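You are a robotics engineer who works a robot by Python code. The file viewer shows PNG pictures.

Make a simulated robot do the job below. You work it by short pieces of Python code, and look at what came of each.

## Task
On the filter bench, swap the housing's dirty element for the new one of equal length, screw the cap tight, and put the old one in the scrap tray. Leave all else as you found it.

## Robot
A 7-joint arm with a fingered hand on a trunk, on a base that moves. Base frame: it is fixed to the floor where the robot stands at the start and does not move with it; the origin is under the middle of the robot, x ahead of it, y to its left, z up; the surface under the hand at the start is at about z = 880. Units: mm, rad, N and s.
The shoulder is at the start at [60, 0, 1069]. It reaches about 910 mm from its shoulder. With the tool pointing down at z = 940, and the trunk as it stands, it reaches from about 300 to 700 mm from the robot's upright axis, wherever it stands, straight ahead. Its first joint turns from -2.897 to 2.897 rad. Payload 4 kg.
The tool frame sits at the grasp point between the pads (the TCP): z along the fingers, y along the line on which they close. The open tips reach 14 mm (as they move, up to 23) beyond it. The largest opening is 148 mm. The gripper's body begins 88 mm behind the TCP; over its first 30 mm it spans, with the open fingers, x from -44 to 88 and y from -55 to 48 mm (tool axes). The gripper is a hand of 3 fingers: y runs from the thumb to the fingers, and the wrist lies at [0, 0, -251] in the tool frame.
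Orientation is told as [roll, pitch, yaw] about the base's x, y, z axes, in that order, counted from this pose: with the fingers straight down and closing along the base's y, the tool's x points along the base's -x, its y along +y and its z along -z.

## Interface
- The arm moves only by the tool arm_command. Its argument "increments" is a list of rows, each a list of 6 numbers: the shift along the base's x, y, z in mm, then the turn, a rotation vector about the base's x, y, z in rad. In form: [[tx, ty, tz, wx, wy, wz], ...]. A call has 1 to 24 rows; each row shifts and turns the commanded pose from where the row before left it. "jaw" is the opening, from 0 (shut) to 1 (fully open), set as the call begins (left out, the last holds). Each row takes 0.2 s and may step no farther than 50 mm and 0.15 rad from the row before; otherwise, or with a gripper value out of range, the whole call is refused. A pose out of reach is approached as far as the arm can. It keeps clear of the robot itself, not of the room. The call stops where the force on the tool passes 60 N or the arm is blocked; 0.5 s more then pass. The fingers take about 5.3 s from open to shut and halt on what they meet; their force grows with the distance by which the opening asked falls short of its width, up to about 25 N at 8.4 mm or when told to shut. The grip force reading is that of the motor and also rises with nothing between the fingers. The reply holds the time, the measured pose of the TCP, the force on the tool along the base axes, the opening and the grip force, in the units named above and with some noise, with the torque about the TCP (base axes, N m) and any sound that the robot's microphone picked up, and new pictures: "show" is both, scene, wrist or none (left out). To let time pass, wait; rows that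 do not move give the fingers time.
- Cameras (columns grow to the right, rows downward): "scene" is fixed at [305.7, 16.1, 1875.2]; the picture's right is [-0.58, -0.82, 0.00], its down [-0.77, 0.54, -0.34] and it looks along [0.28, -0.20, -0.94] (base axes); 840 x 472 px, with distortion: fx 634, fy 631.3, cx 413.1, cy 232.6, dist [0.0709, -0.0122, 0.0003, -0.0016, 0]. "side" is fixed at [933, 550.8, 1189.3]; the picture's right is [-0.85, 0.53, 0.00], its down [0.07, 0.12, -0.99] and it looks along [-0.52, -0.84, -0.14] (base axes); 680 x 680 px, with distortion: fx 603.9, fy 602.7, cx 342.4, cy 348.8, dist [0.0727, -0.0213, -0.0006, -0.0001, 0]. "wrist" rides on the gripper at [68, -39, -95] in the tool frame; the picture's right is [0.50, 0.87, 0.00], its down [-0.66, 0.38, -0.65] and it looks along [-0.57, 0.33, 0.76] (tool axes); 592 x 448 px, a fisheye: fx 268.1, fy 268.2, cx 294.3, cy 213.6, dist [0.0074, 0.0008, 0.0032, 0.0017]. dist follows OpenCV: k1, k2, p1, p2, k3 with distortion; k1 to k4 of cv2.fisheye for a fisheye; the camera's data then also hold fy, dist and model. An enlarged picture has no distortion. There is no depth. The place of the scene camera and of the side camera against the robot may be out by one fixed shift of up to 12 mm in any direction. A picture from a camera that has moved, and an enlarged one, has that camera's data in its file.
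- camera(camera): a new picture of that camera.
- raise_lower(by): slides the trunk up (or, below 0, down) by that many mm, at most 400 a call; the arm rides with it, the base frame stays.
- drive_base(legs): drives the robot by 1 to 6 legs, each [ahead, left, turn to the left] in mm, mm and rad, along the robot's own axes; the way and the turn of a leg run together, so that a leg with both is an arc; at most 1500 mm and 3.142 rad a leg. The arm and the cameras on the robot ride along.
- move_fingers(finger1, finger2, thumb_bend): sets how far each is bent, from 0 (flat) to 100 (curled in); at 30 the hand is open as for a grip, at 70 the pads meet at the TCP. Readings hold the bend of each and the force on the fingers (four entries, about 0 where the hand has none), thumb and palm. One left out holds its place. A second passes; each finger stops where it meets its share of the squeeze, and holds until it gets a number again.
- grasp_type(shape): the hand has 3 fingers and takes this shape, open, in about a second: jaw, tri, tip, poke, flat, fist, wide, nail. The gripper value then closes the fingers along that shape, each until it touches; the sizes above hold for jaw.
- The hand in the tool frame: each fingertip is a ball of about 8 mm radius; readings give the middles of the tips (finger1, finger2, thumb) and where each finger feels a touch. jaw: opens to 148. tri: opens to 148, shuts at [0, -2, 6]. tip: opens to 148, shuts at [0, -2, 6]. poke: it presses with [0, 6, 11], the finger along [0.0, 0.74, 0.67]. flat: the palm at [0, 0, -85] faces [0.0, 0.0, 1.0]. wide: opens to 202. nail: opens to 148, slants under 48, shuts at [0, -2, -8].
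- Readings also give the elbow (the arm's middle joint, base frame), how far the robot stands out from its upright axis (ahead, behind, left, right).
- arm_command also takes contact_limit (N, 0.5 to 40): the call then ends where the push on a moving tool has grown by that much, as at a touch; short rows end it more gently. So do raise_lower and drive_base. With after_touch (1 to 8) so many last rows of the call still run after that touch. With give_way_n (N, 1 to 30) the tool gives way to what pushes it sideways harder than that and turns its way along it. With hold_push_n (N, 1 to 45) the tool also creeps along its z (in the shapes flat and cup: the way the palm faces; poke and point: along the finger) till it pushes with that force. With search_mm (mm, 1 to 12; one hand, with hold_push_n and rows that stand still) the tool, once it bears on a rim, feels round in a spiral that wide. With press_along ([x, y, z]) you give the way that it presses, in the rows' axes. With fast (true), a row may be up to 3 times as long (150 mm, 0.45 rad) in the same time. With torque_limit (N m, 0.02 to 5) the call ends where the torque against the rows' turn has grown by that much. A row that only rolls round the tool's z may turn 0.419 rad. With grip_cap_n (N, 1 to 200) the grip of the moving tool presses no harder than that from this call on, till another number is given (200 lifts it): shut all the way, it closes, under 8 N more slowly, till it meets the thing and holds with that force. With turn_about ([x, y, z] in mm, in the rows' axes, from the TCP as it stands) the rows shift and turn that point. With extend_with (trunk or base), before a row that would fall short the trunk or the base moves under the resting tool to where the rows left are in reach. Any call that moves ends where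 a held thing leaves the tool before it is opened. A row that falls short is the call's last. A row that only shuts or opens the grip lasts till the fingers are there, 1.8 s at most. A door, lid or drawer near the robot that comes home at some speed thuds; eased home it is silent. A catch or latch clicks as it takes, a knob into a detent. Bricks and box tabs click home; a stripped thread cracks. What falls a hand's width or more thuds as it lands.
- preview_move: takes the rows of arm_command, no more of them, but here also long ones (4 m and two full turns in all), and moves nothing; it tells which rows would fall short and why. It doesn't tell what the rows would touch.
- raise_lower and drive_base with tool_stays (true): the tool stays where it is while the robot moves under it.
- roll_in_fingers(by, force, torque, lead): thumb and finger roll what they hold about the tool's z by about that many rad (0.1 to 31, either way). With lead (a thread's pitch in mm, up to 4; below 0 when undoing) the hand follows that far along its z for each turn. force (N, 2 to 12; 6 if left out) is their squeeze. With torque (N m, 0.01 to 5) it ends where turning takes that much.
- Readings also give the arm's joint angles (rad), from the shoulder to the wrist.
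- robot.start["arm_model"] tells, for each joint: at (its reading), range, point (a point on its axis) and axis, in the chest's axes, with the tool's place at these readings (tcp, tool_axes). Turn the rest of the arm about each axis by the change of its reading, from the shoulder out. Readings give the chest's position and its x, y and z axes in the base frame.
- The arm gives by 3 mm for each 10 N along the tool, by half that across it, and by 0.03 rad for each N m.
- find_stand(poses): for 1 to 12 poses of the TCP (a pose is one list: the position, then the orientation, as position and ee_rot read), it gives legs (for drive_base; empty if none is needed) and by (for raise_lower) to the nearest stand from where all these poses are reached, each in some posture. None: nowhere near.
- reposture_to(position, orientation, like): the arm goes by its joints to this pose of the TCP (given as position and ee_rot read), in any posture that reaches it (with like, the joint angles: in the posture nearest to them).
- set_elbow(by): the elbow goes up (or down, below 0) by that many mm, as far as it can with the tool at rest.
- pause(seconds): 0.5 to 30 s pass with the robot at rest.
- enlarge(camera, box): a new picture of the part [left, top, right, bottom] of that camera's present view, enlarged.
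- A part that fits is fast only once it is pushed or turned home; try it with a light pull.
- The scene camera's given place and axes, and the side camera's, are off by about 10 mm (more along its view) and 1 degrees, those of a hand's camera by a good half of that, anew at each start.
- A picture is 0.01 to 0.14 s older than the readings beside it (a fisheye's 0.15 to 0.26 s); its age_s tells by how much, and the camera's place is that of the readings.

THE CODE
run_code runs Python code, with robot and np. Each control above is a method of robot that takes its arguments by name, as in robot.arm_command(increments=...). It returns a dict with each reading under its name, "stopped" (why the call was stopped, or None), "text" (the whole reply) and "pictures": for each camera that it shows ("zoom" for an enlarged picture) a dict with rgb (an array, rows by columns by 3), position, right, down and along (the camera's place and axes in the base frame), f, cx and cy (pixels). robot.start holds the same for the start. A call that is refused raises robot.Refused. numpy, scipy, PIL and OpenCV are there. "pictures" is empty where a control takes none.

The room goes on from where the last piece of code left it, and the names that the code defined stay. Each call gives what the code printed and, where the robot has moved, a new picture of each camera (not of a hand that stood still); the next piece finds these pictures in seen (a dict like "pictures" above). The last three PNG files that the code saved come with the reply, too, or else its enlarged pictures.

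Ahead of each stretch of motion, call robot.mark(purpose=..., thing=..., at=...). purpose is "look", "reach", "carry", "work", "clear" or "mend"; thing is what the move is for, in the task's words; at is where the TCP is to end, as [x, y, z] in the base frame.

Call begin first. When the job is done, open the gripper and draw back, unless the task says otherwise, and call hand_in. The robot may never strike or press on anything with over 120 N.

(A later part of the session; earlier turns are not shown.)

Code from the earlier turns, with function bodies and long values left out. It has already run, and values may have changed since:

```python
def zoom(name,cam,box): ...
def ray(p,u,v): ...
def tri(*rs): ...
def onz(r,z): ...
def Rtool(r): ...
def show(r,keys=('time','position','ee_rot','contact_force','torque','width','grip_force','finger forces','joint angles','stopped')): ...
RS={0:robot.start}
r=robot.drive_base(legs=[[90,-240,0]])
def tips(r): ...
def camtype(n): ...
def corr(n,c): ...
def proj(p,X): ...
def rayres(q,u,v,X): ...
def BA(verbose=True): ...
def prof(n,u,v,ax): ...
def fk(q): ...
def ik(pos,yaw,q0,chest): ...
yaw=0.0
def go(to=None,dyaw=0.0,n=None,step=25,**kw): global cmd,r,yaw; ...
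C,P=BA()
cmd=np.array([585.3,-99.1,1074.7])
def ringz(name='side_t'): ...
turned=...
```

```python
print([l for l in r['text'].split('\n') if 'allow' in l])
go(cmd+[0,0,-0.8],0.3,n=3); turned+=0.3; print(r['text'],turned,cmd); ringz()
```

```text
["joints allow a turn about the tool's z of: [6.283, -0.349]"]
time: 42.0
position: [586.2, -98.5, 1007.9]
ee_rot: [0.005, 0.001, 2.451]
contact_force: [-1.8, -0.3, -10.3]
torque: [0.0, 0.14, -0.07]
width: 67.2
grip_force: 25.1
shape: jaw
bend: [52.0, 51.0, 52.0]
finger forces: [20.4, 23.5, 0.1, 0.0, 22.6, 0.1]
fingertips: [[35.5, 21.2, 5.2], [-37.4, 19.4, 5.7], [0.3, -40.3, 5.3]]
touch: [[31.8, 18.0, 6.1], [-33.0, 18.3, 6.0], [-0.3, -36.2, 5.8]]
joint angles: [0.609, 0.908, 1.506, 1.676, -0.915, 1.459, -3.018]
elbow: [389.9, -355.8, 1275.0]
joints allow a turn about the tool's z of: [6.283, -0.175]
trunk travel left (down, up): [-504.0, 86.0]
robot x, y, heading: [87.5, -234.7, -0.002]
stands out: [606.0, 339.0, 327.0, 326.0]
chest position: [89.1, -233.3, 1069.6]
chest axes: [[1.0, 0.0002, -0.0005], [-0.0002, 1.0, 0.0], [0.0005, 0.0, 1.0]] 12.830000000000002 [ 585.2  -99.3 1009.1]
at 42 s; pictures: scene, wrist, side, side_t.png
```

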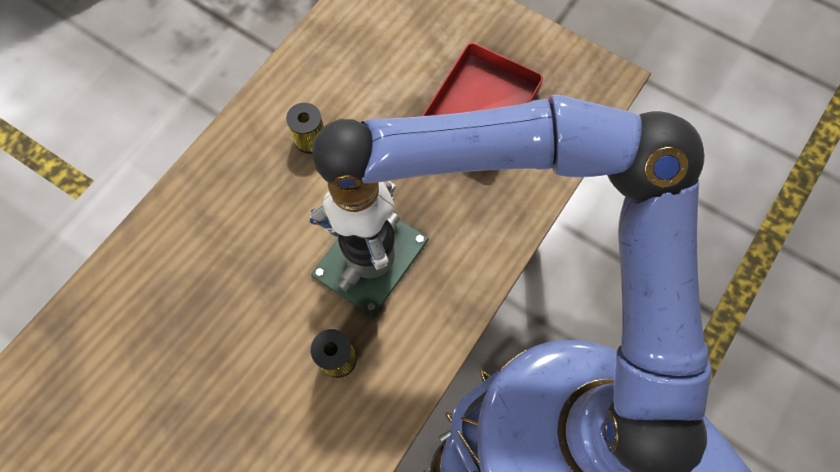

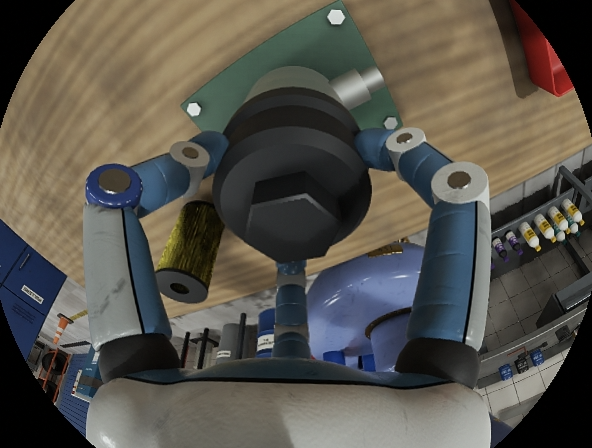

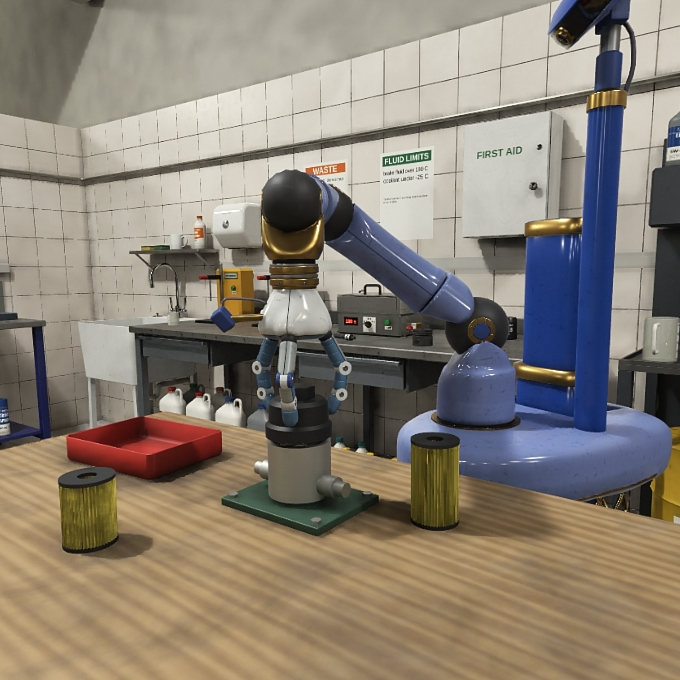

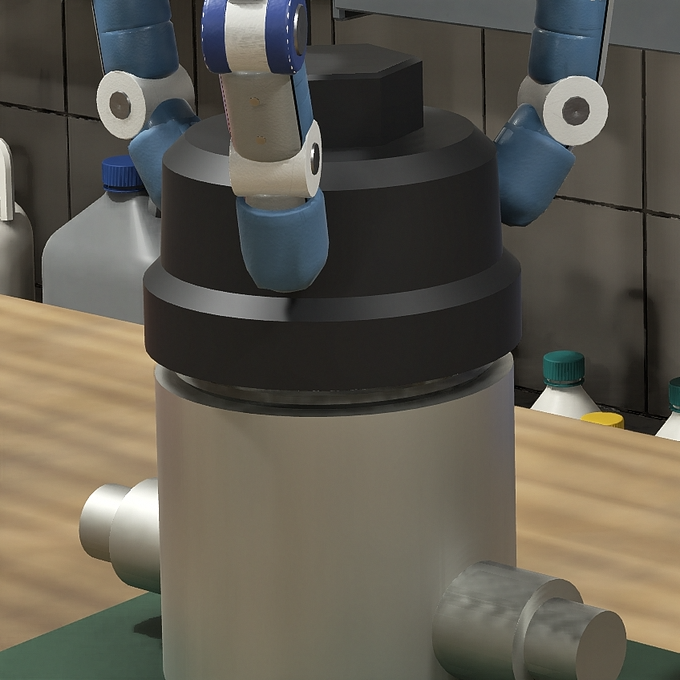

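```python
go([585.2,-99.3,1006.8],n=4,jaw=0.62); show(r)
assert r['width']>84
go(None,-6.28,n=16); show(r)
go(n=5,jaw=0.0); show(r); RS['grip3']=r; z_grip3=cmd[2]
for i in range(5):
    a=1.15
    go(cmd+[0,0,a*3/6.283+(2.2 if i==0 else 0)],a,n=8); turned+=a; show(r,('position','contact_force','torque','width','joint angles','stopped')); print(turned,cmd,[l for l in r['text'].split('\n') if 'sound' in l or 'heard' in l])
    if r['stopped'] or r['contact_force'][2]>-3.0: break
ringz()
```

```text
{'time': 44.9, 'position': [585.0, -99.8, 1008.4], 'ee_rot': [-0.006, 0.0, 2.451], 'contact_force': [0.2, -0.3, -0.5], 'torque': [0.01, -0.02, -0.02], 'width': 91.0, 'grip_force': 0.0, 'finger forces': [0.0, 0.1, 0.1, 0.1, 0.1, 0.0], 'joint angles': [0.618, 0.906, 1.51, 1.684, -0.911, 1.449, -3.016], 'stopped': None}
{'time': 48.6, 'position': [586.0, -98.4, 1008.5], 'ee_rot': [0.0, -0.002, 2.445], 'contact_force': [-0.1, 0.5, 0.0], 'torque': [0.04, 0.02, 0.0], 'width': 91.0, 'grip_force': 0.1, 'finger forces': [0.1, 0.0, 0.1, 0.0, 0.1, 0.0], 'joint angles': [-0.117, 0.365, 0.23, 1.679, -0.091, 1.11, 2.639], 'stopped': None}
{'time': 50.7, 'position': [586.0, -100.0, 1006.9], 'ee_rot': [0.003, -0.003, 2.451], 'contact_force': [1.2, 0.7, -0.1], 'torque': [0.05, 0.02, -0.01], 'width': 66.9, 'grip_force': 25.1, 'finger forces': [21.7, 22.5, 0.0, 0.0, 23.6, 0.0], 'joint angles': [-0.115, 0.367, 0.232, 1.679, -0.091, 1.108, 2.635], 'stopped': None}
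{'position': [585.3, -97.3, 1008.1], 'contact_force': [-2.4, 3.6, -2.9], 'torque': [0.02, -0.01, -0.08], 'width': 67.0, 'joint angles': [0.058, 0.387, 0.456, 1.681, -0.187, 1.119, 1.557], 'stopped': None}
13.980000000000002 [ 585.2  -99.3 1009.5] []
at 53 s; pictures: scene, wrist, side, side_t.png
```

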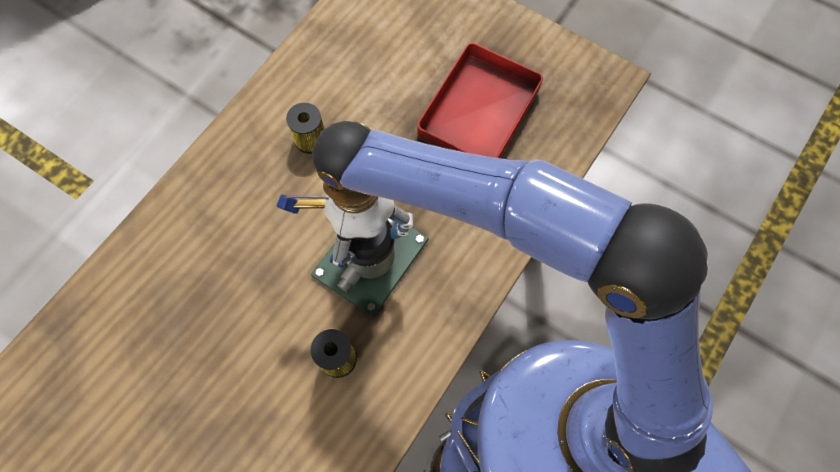

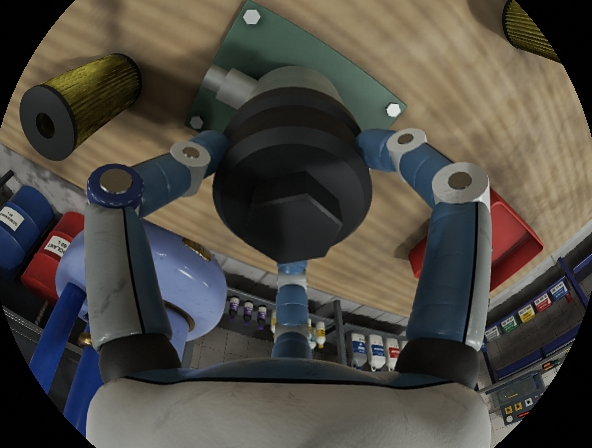

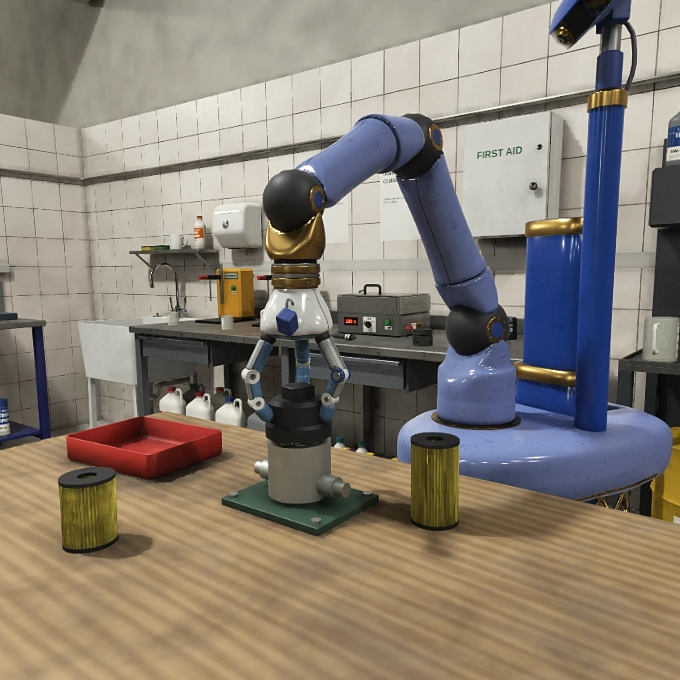

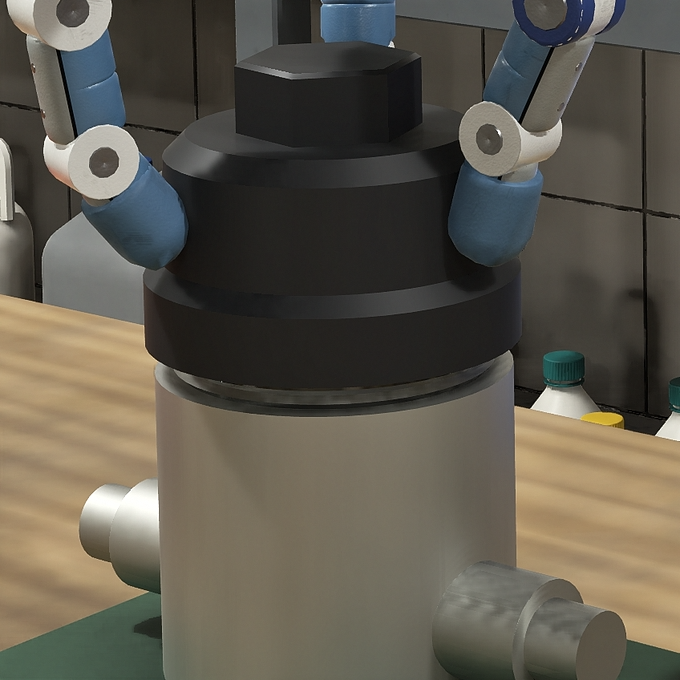

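```python
for i in range(4):
    a=1.15
    go(cmd+[0,0,a*3/6.283+(0.7 if i==0 else 0)],a,n=8); turned+=a; show(r,('position','contact_force','torque','width','joint angles','stopped')); print(turned,cmd,[l for l in r['text'].split('\n') if 'sound' in l or 'heard' in l])
    if r['stopped'] or r['contact_force'][2]>-2.5: break
ringz()
```

```text
{'position': [585.7, -99.9, 1009.5], 'contact_force': [-2.3, 1.4, -7.4], 'torque': [-0.04, -0.05, -0.01], 'width': 67.0, 'joint angles': [0.229, 0.428, 0.686, 1.681, -0.291, 1.14, 0.492], 'stopped': None}
15.130000000000003 [ 585.2  -99.3 1010.8] []
{'position': [584.9, -99.5, 1009.6], 'contact_force': [-2.7, -0.1, -7.2], 'torque': [0.03, -0.01, -0.05], 'width': 67.1, 'joint angles': [0.389, 0.503, 0.929, 1.679, -0.433, 1.182, -0.543], 'stopped': None}
16.28 [ 585.2  -99.3 1011.3] []
{'position': [585.1, -99.2, 1010.6], 'contact_force': [-2.0, -0.3, -11.8], 'torque': [0.04, -0.02, -0.02], 'width': 67.1, 'joint angles': [0.525, 0.634, 1.183, 1.679, -0.614, 1.258, -1.55], 'stopped': None}
17.43 [ 585.2  -99.3 1011.9] []
{'position': [585.1, -99.5, 1010.5], 'contact_force': [-4.1, 0.2, -11.5], 'torque': [0.04, 0.02, -0.06], 'width': 67.3, 'joint angles': [0.6, 0.812, 1.415, 1.674, -0.813, 1.388, -2.555], 'stopped': None}
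18.58 [ 585.2  -99.3 1012.4] []
at 60 s; pictures: scene, wrist, side, side_t.png
```

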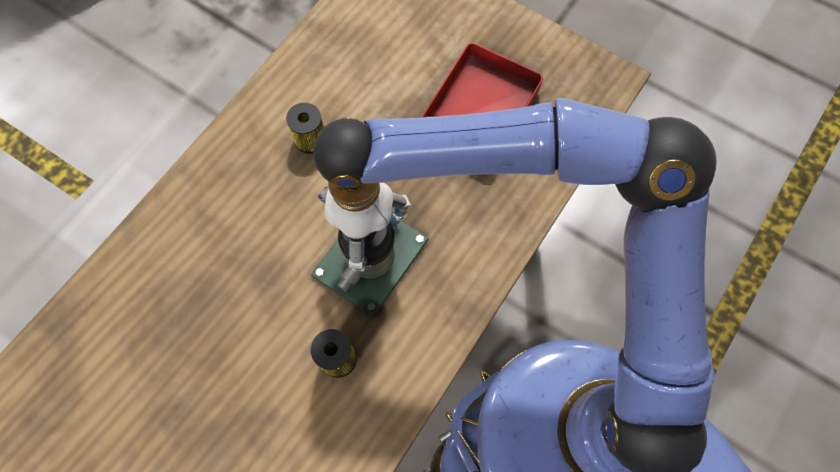

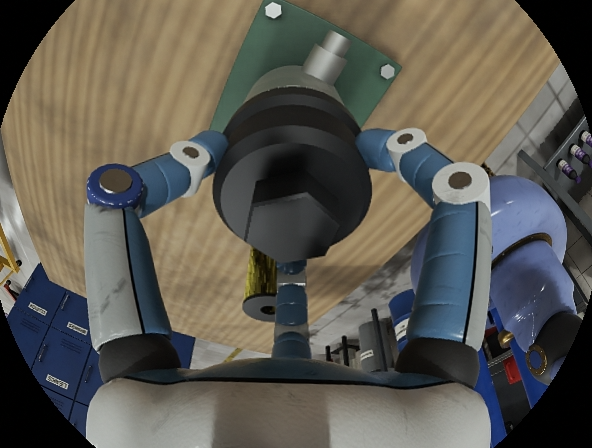

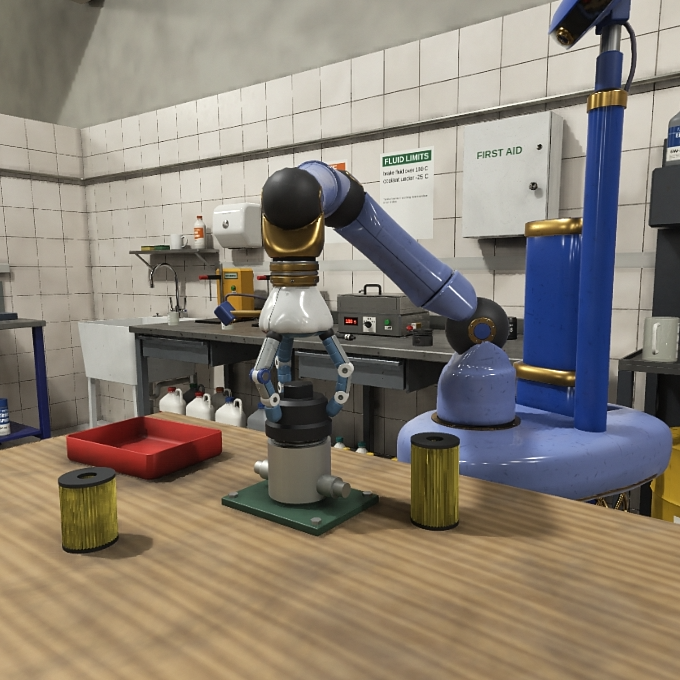

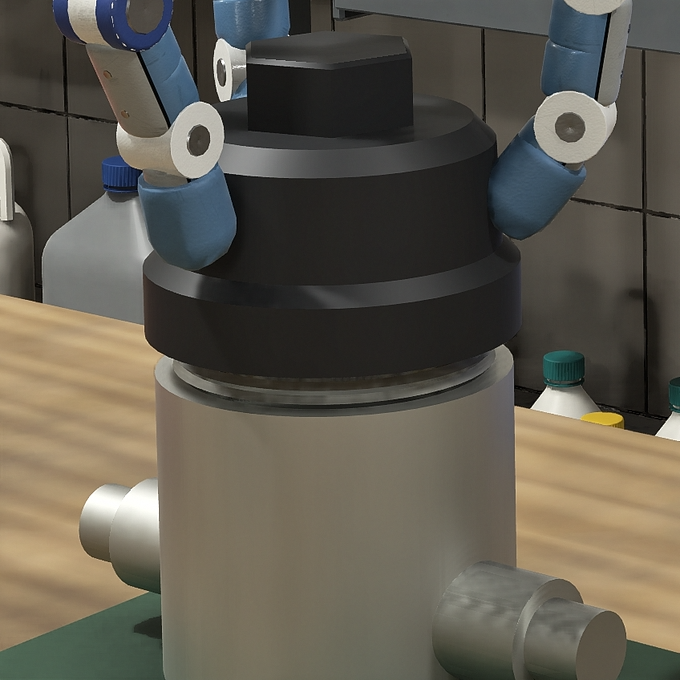

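```python
go(cmd+[-0.3,0,-0.8],0.52,n=4); turned+=0.52; print(r['text'],turned,cmd); ringz()
```

```text
time: 62.2
position: [584.9, -99.2, 1014.0]
ee_rot: [-0.001, -0.003, 2.438]
contact_force: [0.3, 0.2, -0.9]
torque: [0.02, 0.03, 0.05]
width: 67.1
grip_force: 25.0
shape: jaw
bend: [52.0, 52.0, 52.0]
finger forces: [21.5, 22.5, 0.0, 0.1, 25.7, 0.0]
fingertips: [[35.8, 19.9, 5.8], [-36.8, 19.8, 6.1], [-0.1, -41.4, 5.6]]
touch: [[31.9, 18.7, 5.4], [-33.3, 18.6, 6.4], [0.4, -37.2, 5.1]]
joint angles: [0.616, 0.902, 1.518, 1.672, -0.906, 1.466, -3.009]
elbow: [388.1, -356.4, 1275.8]
joints allow a turn about the tool's z of: [6.283, -0.175]
trunk travel left (down, up): [-504.0, 86.0]
robot x, y, heading: [87.5, -234.7, -0.002]
stands out: [604.0, 339.0, 327.0, 326.0]
chest position: [89.2, -233.6, 1068.7]
chest axes: [[1.0, 0.0001, -0.0002], [-0.0001, 1.0, -0.0001], [0.0002, 0.0001, 1.0]] 19.099999999999998 [ 584.9  -99.3 1011.6]
at 62 s; pictures: scene, wrist, side, side_t.png
```

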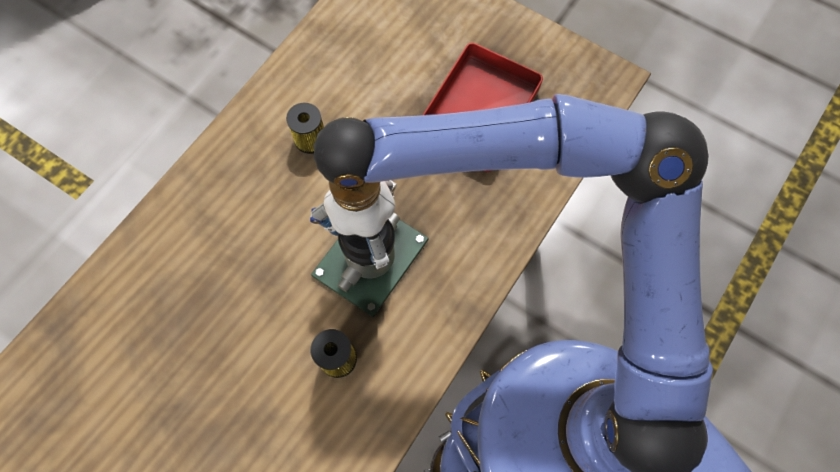

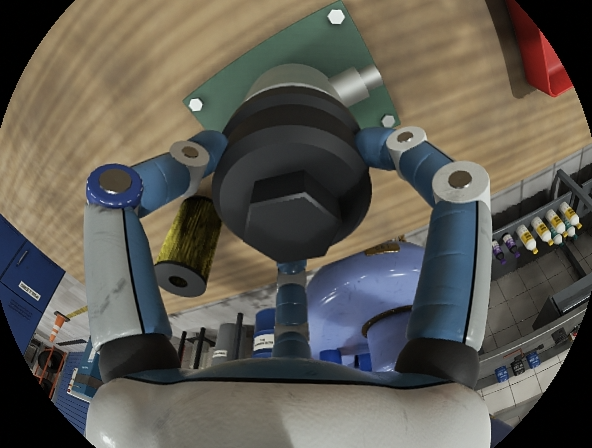

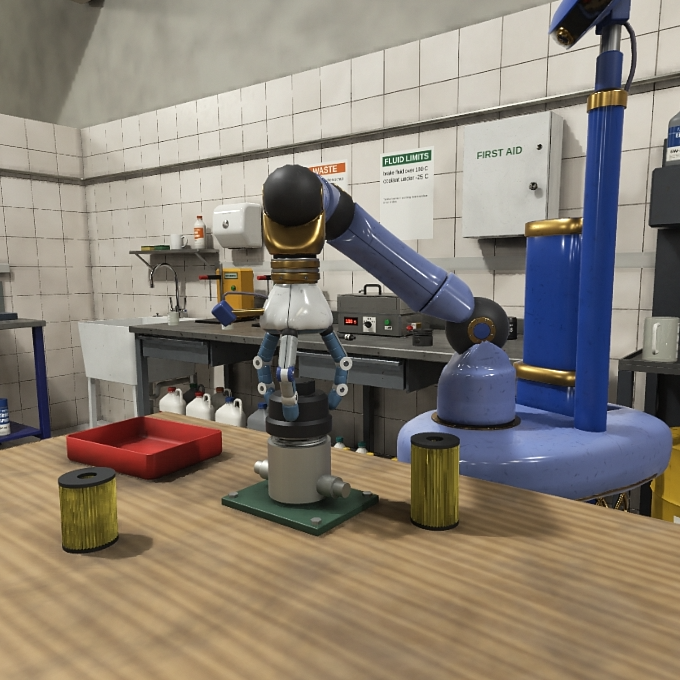

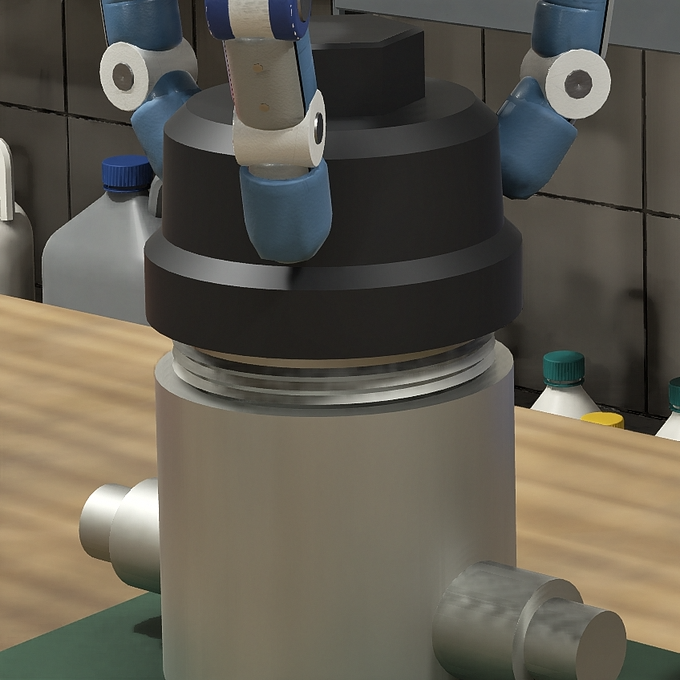

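```python
RS['free']=r; yaw_free=yaw; gf=zoom('wrist_gf','wrist',[200,90,390,280])
robot.mark(purpose='carry',thing='housing cap',at=[605,95,916])
cmd=np.array([585.0,-99.3,1013.5])
go([585.2,-99.3,1065],n=5); show(r)
a=zoom('side_o','side',[225,360,375,510])
```

```text
wrist_gf 741.4 293.5 390.7 (592, 592, 3)
{'time': 63.8, 'position': [584.5, -99.9, 1066.9], 'ee_rot': [-0.003, -0.003, 2.438], 'contact_force': [0.0, -0.4, -0.5], 'torque': [0.02, -0.04, -0.02], 'width': 67.1, 'grip_force': 24.5, 'finger forces': [21.5, 22.4, 0.0, 0.0, 25.7, 0.0], 'joint angles': [0.609, 0.916, 1.641, 1.566, -0.915, 1.628, -3.009], 'stopped': None}
side_o 2743.8 531.7 -50.8 (680, 680, 3)
at 64 s; pictures: scene, wrist, side, wrist_gf.png, side_o.png
```

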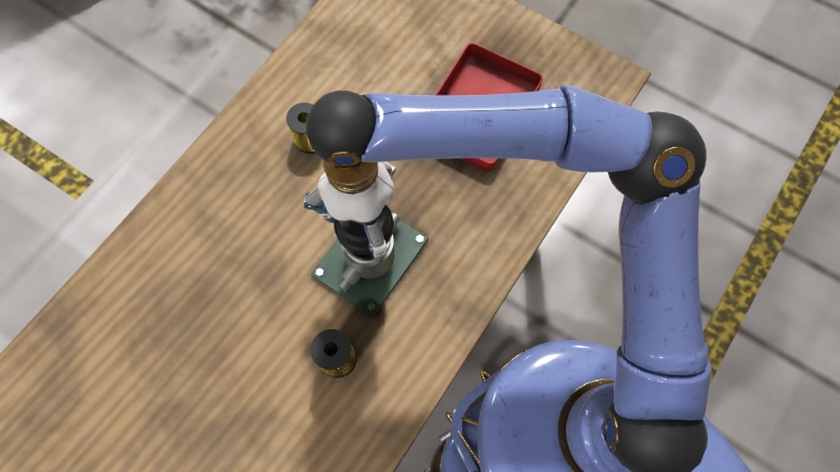

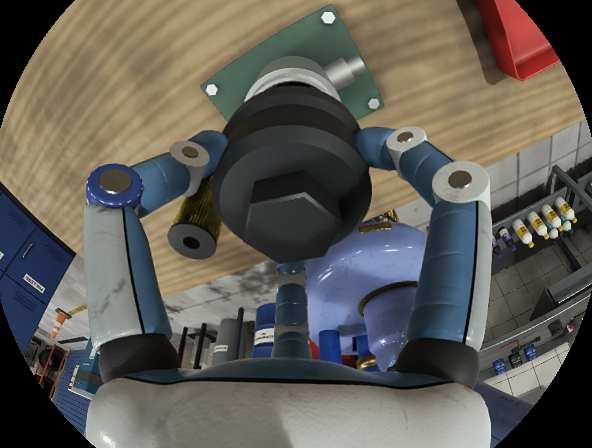

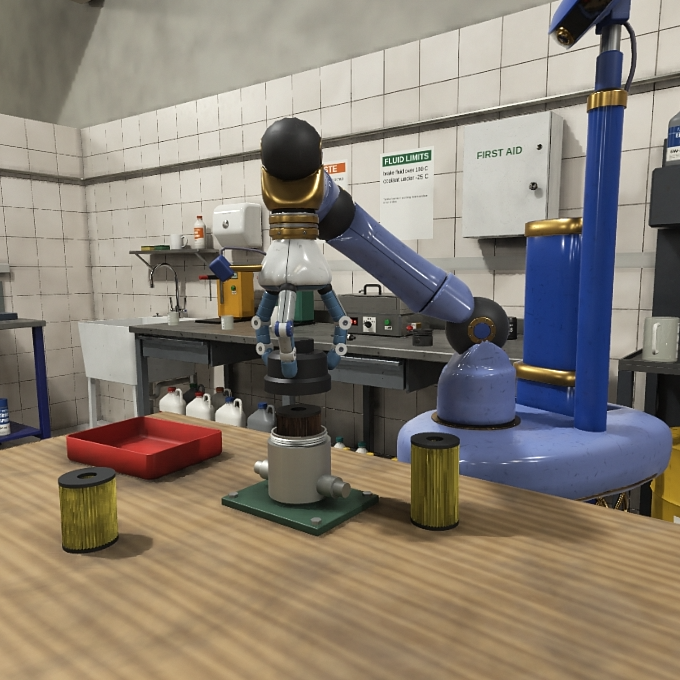

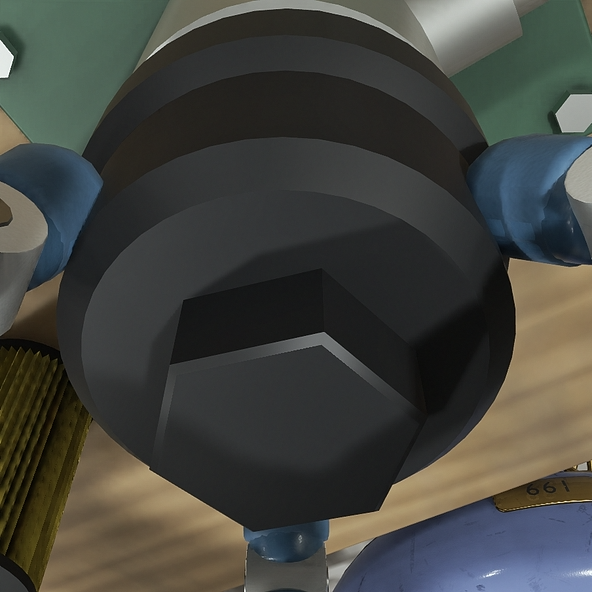

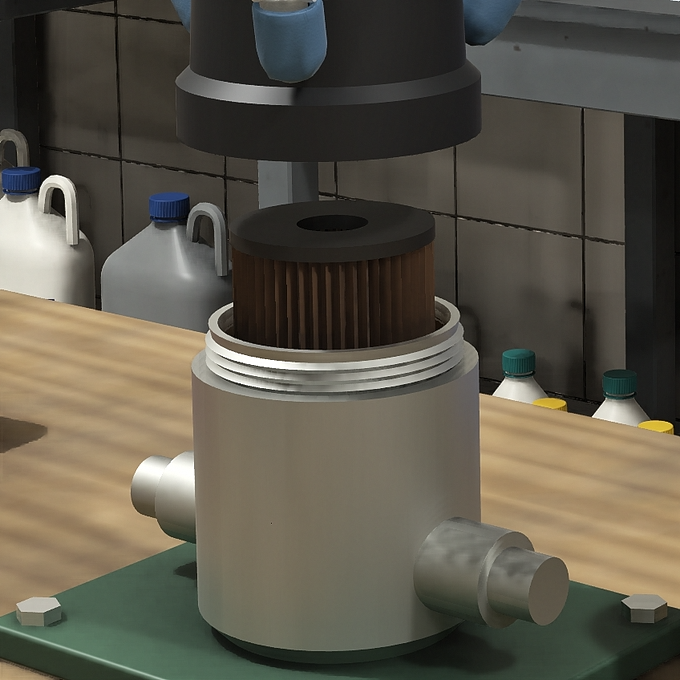

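```python
H=P['hex']
print('old top',[prof('side_o',u,v,H) for u,v in [(231,228),(434,222),(332,223)]],'neck',[prof('side_o',u,v,H) for u,v in [(208,323),(460,314),(218,322),(451,315)]],'capbot',[prof('side_o',u,v,H) for u,v in [(176,133),(481,129)]])
def path(pts,dyaw=0.0,n=None,step=22,**kw):
    """Bezier through control points from cmd"""
    global cmd,yaw,r
    from math import comb
    cp=np.array([cmd]+[np.array(p,float) for p in pts]);m=len(cp)-1
    t=np.linspace(0,1,400)[:,None];B=sum(comb(m,i)*t**i*(1-t)**(m-i)*cp[i] for i in range(m+1))
    s=np.r_[0,np.cumsum(np.linalg.norm(np.diff(B,axis=0),axis=1))]
    if n is None: n=int(min(24,max(np.ceil(s[-1]/step),np.ceil(abs(dyaw)/0.148))))
    u=np.linspace(0,1,n+1);u=0.45*u+0.55*(3*u**2-2*u**3)
    W=np.stack([np.interp(u*s[-1],s,B[:,k]) for k in range(3)],1)
    if kw.pop('dry',False): return W
    r=robot.arm_command(increments=[[*d,0,0,dyaw/n] for d in np.diff(W,axis=0)],**kw)
    cmd=W[-1].copy();yaw+=dyaw
    if r['stopped']: cmd=np.array(r['position'])
    return r
print(path([[598,30,1070],[607,95,1050],[607,95,924]],dry=True))
path([[598,30,1070],[607,95,1050],[607,95,924]]); show(r)
go(cmd+[0,0,-14],n=7,contact_limit=3); print(r['text'])
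a=zoom('side_c','side',[300,440,450,590])
```

```text
old top [(-28.0, 1004.2), (28.1, 1004.2), (-0.2, 1004.5)] neck [(-35.1, 977.6), (34.9, 977.8), (-32.3, 977.7), (32.4, 977.6)] capbot [(-42.3, 1031.6), (41.5, 1030.3)]
[[ 585.2  -99.3 1065. ]
 [ 586.4  -86.8 1065.4]
 [ 588.2  -69.7 1065.7]
 [ 590.3  -48.7 1065.4]
 [ 592.9  -24.8 1063.9]
 [ 595.7    1.1 1060.3]
 [ 598.7   27.4 1052.9]
 [ 601.6   51.9 1039.9]
 [ 603.9   71.3 1020.6]
 [ 605.5   83.7  997.7]
 [ 606.4   90.5  974.6]
 [ 606.8   93.6  953.7]
 [ 607.    94.8  936.5]
 [ 607.    95.   924. ]]
{'time': 66.8, 'position': [607.7, 94.8, 924.3], 'ee_rot': [-0.001, -0.003, 2.438], 'contact_force': [0.6, -0.1, -1.0], 'torque': [0.01, -0.01, 0.0], 'width': 67.0, 'grip_force': 25.2, 'finger forces': [21.3, 22.6, 0.0, 0.0, 25.5, 0.0], 'joint angles': [-0.01, 1.161, 1.312, 1.274, -1.1, 1.463, -2.808], 'stopped': None}
time: 68.6
position: [606.3, 95.7, 915.9]
ee_rot: [-0.003, -0.003, 2.438]
contact_force: [0.1, 0.3, 1.0]
torque: [0.05, 0.0, -0.02]
width: 67.1
grip_force: 25.0
shape: jaw
bend: [52.0, 52.0, 52.0]
finger forces: [21.4, 23.3, 0.1, 0.1, 26.2, 0.0]
fingertips: [[37.3, 19.7, 5.6], [-35.9, 20.0, 6.3], [-0.1, -41.4, 5.6]]
touch: [[33.0, 18.0, 5.7], [-31.6, 18.2, 6.0], [0.2, -36.6, 5.6]]
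joint angles: [-0.007, 1.168, 1.3, 1.288, -1.105, 1.442, -2.803]
elbow: [462.2, -197.8, 1190.7]
joints allow a turn about the tool's z of: [6.283, -0.175]
trunk travel left (down, up): [-504.0, 86.0]
robot x, y, heading: [87.5, -234.7, -0.002]
stands out: [626.0, 339.0, 393.0, 326.0]
chest position: [89.1, -233.5, 1068.5]
chest axes: [[1.0, 0.0001, -0.0001], [-0.0001, 1.0, -0.0001], [0.0001, 0.0001, 1.0]]
stopped in row 7: the force on the tool changed by as much as was asked; the commanded pose now lies on the row's line, as far along as the tool got
side_c 2745.3 192.4 -410.9 (680, 680, 3)
at 69 s; pictures: scene, wrist, side, side_c.png
```

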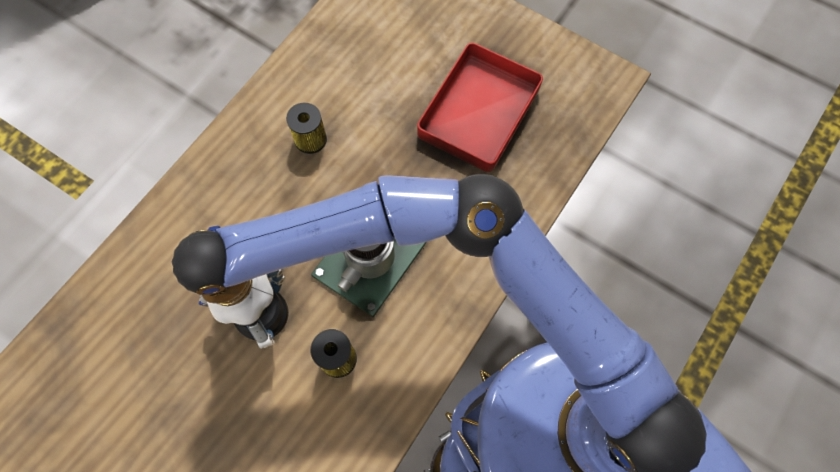

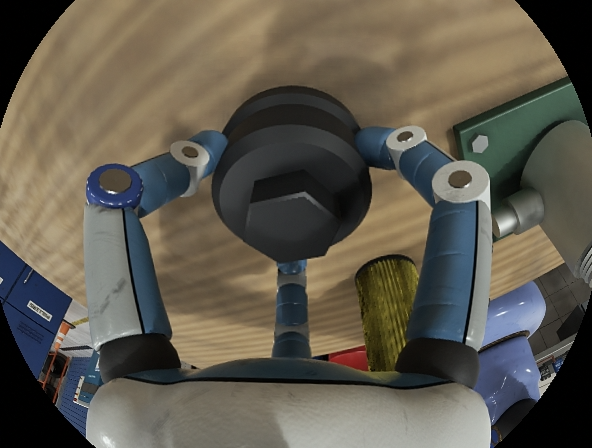

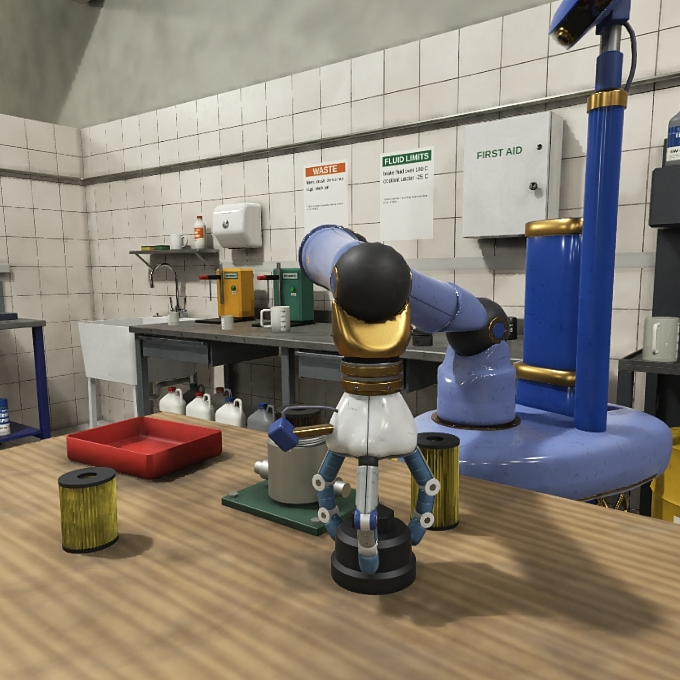

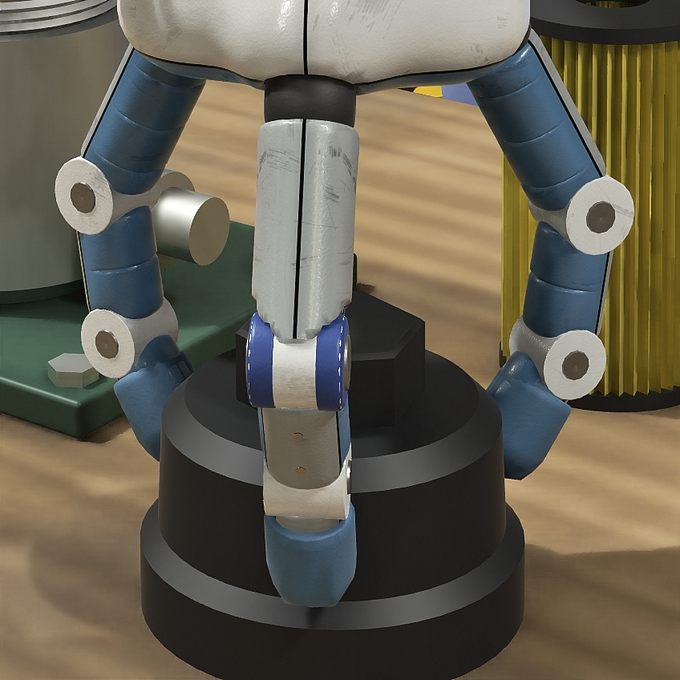

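```python
RS['capdown']=r; yaw_cap=yaw
cmd=np.array([607,95,915.9])
robot.mark(purpose='clear',thing='housing cap',at=[607,95,916])
go(n=2,jaw=0.60); show(r)
assert r['width']>82
robot.mark(purpose='reach',thing='dirty element',at=[585.3,-99.2,998])
pts=[[607,95,1070],[604,70,1090],[585.3,-99.2,1110],[585.3,-99.2,1040]]
print(path(pts,dry=True))
path(pts,-1.5); print(r['text']); RS[3]=r
w=zoom('wrist_3','wrist',[200,40,390,230]); a=zoom('side_3','side',[225,330,375,480])
```

```text
{'time': 69.9, 'position': [606.3, 95.5, 915.6], 'ee_rot': [-0.001, -0.003, 2.438], 'contact_force': [1.1, -1.5, -0.1], 'torque': [-0.02, 0.01, 0.02], 'width': 88.8, 'grip_force': 0.1, 'finger forces': [0.0, 0.0, 0.0, 0.1, 0.1, 0.0], 'joint angles': [-0.007, 1.168, 1.3, 1.286, -1.105, 1.442, -2.803], 'stopped': None}
[[ 607.    95.   915.9]
 [ 607.    94.9  927.4]
 [ 607.    94.6  942.7]
 [ 606.9   93.7  961.3]
 [ 606.6   91.7  982.5]
 [ 606.1   87.4 1005.5]
 [ 605.2   79.  1029.1]
 [ 603.5   64.6 1050.7]
 [ 601.2   43.9 1067.3]
 [ 598.5   19.6 1077.7]
 [ 595.7   -5.9 1082.9]
 [ 592.9  -30.7 1083.8]
 [ 590.3  -53.8 1081. ]
 [ 588.1  -73.9 1074.4]
 [ 586.4  -89.2 1064.1]
 [ 585.5  -97.3 1051.3]
 [ 585.3  -99.2 1040. ]]
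time: 73.6
position: [585.6, -99.4, 1040.6]
ee_rot: [0.002, -0.001, 0.945]
contact_force: [-1.0, 0.8, 0.0]
torque: [0.02, 0.01, 0.01]
width: 88.8
grip_force: 0.1
shape: jaw
bend: [46.0, 46.0, 46.0]
finger forces: [0.1, 0.0, 0.0, 0.1, 0.0, 0.1]
fingertips: [[45.4, 26.0, 6.2], [-45.2, 26.2, 6.1], [-0.1, -52.5, 6.0]]
joint angles: [0.588, 0.698, 1.349, 1.623, -0.689, 1.388, -1.669]
elbow: [352.3, -328.8, 1319.2]
joints allow a turn about the tool's z of: [5.236, -1.571]
trunk travel left (down, up): [-504.0, 86.0]
robot x, y, heading: [87.5, -234.7, -0.002]
stands out: [568.0, 339.0, 327.0, 326.0]
chest position: [89.0, -232.6, 1070.4]
chest axes: [[1.0, 0.0001, -0.0002], [-0.0001, 1.0, -0.0001], [0.0002, 0.0001, 1.0]]
wrist_3 683.0 293.4 544.7 (592, 592, 3)
side_3 2739.3 531.4 85.3 (680, 680, 3)
at 74 s; pictures: scene, wrist, side, wrist_3.png, side_3.png
```

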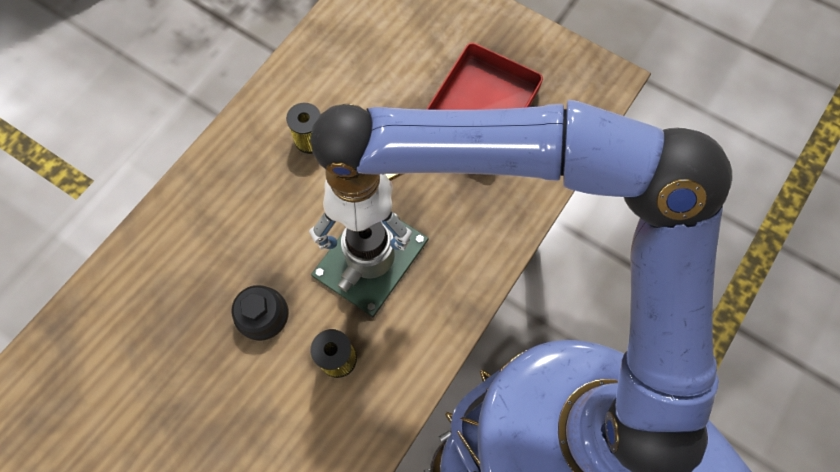

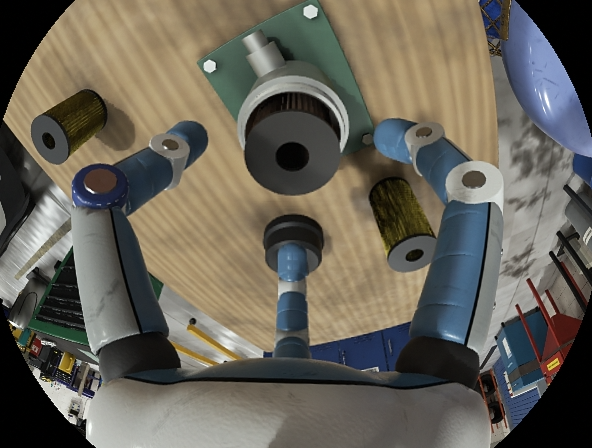

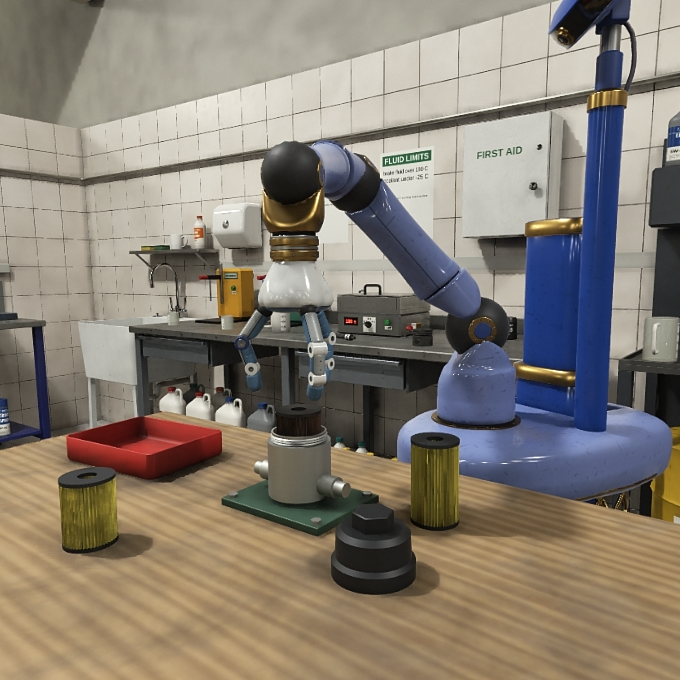

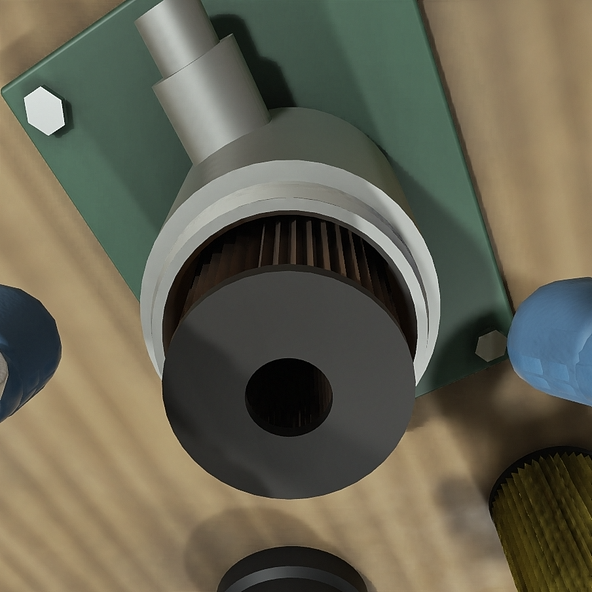

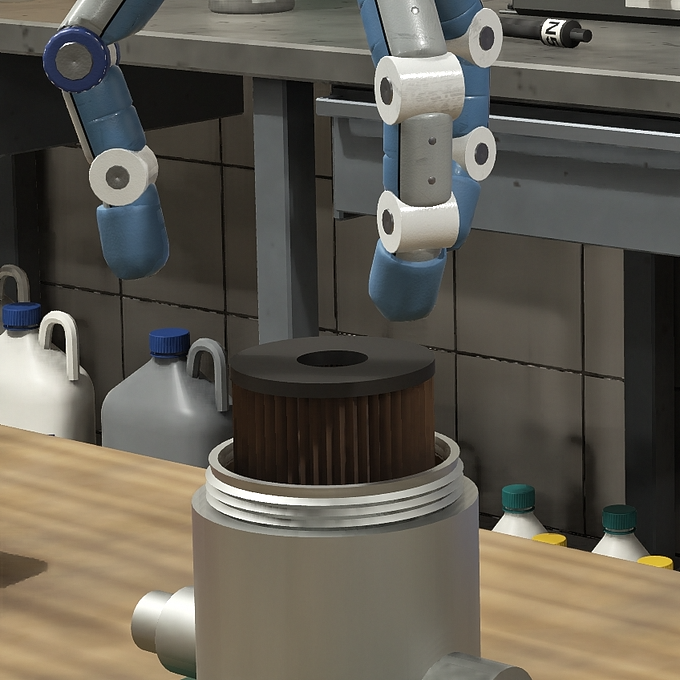

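```python
print(onz(ray(corr('wrist_3',C),289,398.5),1004.2))
go([585.3,-99.2,998],n=3,jaw=0.5); show(r)
go(n=3,jaw=0.0,grip_cap_n=15); print(r['text']); RS['oldgrip']=r
wo=zoom('wrist_old','wrist',[200,70,390,260])
robot.mark(purpose='carry',thing='dirty element',at=[712,-412,978])
go(cmd+[0,0,8],n=4); show(r)
go(cmd+[0,0,17],n=4); print(r['text'])
a=zoom('side_4','side',[225,330,375,480])
```

```text
[ 587.1  -97.5 1004.2]
{'time': 74.6, 'position': [586.4, -99.4, 997.0], 'ee_rot': [0.002, -0.001, 0.945], 'contact_force': [0.4, 0.4, -1.0], 'torque': [-0.02, -0.02, 0.02], 'width': 70.7, 'grip_force': 0.1, 'finger forces': [0.0, 0.0, 0.0, 0.0, 0.0, 0.0], 'joint angles': [0.576, 0.749, 1.307, 1.698, -0.749, 1.297, -1.627], 'stopped': None}
time: 76.3
position: [586.4, -99.3, 997.0]
ee_rot: [0.003, -0.003, 0.946]
contact_force: [-0.5, 0.3, -0.1]
mean force: [0.04, -0.25, 0.2]
torque: [-0.03, -0.02, 0.02]
width: 53.0
grip_force: 15.0
shape: jaw
bend: [57.0, 56.0, 56.0]
finger forces: [12.3, 12.8, 0.0, 0.0, 12.1, 0.0]
fingertips: [[29.1, 16.7, 4.6], [-29.6, 15.9, 5.3], [-0.1, -33.3, 4.9]]
touch: [[24.8, 15.1, 5.2], [-24.9, 13.0, 5.0], [1.1, -27.4, 5.4]]
joint angles: [0.576, 0.747, 1.307, 1.7, -0.749, 1.297, -1.627]
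elbow: [366.0, -333.5, 1305.8]
joints allow a turn about the tool's z of: [5.236, -1.571]
trunk travel left (down, up): [-504.0, 86.0]
robot x, y, heading: [87.5, -234.7, -0.002]
stands out: [562.0, 339.0, 327.0, 326.0]
chest position: [88.9, -232.7, 1070.2]
chest axes: [[1.0, 0.0001, -0.0001], [-0.0001, 1.0, -0.0001], [0.0001, 0.0001, 1.0]]
wrist_old 720.4 293.4 453.7 (592, 592, 3)
{'time': 77.5, 'position': [585.5, -99.3, 1005.7], 'ee_rot': [0.003, -0.003, 0.946], 'contact_force': [0.4, 0.1, -1.1], 'torque': [0.02, 0.03, -0.02], 'width': 53.0, 'grip_force': 14.9, 'finger forces': [12.3, 12.7, 0.0, 0.0, 12.1, 0.0], 'joint angles': [0.579, 0.737, 1.318, 1.688, -0.737, 1.312, -1.634], 'stopped': None}
time: 78.7
position: [585.8, -99.0, 1024.3]
ee_rot: [0.003, -0.003, 0.946]
contact_force: [-0.6, 0.4, -0.8]
torque: [-0.02, -0.01, 0.0]
width: 53.0
grip_force: 14.7
shape: jaw
bend: [57.0, 56.0, 56.0]
finger forces: [12.3, 12.7, 0.0, 0.0, 12.2, 0.1]
fingertips: [[29.1, 16.7, 4.6], [-29.6, 15.9, 5.3], [-0.1, -33.3, 4.9]]
touch: [[23.9, 15.1, 4.5], [-24.5, 13.1, 5.6], [1.4, -27.6, 4.9]]
joint angles: [0.583, 0.716, 1.337, 1.656, -0.71, 1.351, -1.651]
elbow: [359.0, -332.2, 1319.3]
joints allow a turn about the tool's z of: [5.236, -1.571]
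trunk travel left (down, up): [-504.0, 86.0]
robot x, y, heading: [87.5, -234.7, -0.002]
stands out: [561.0, 339.0, 327.0, 326.0]
chest position: [88.9, -232.7, 1070.2]
chest axes: [[1.0, 0.0001, -0.0001], [-0.0001, 1.0, -0.0001], [0.0001, 0.0001, 1.0]]
side_4 2739.3 531.4 85.3 (680, 680, 3)
at 79 s; pictures: scene, wrist, side, wrist_old.png, side_4.png
```

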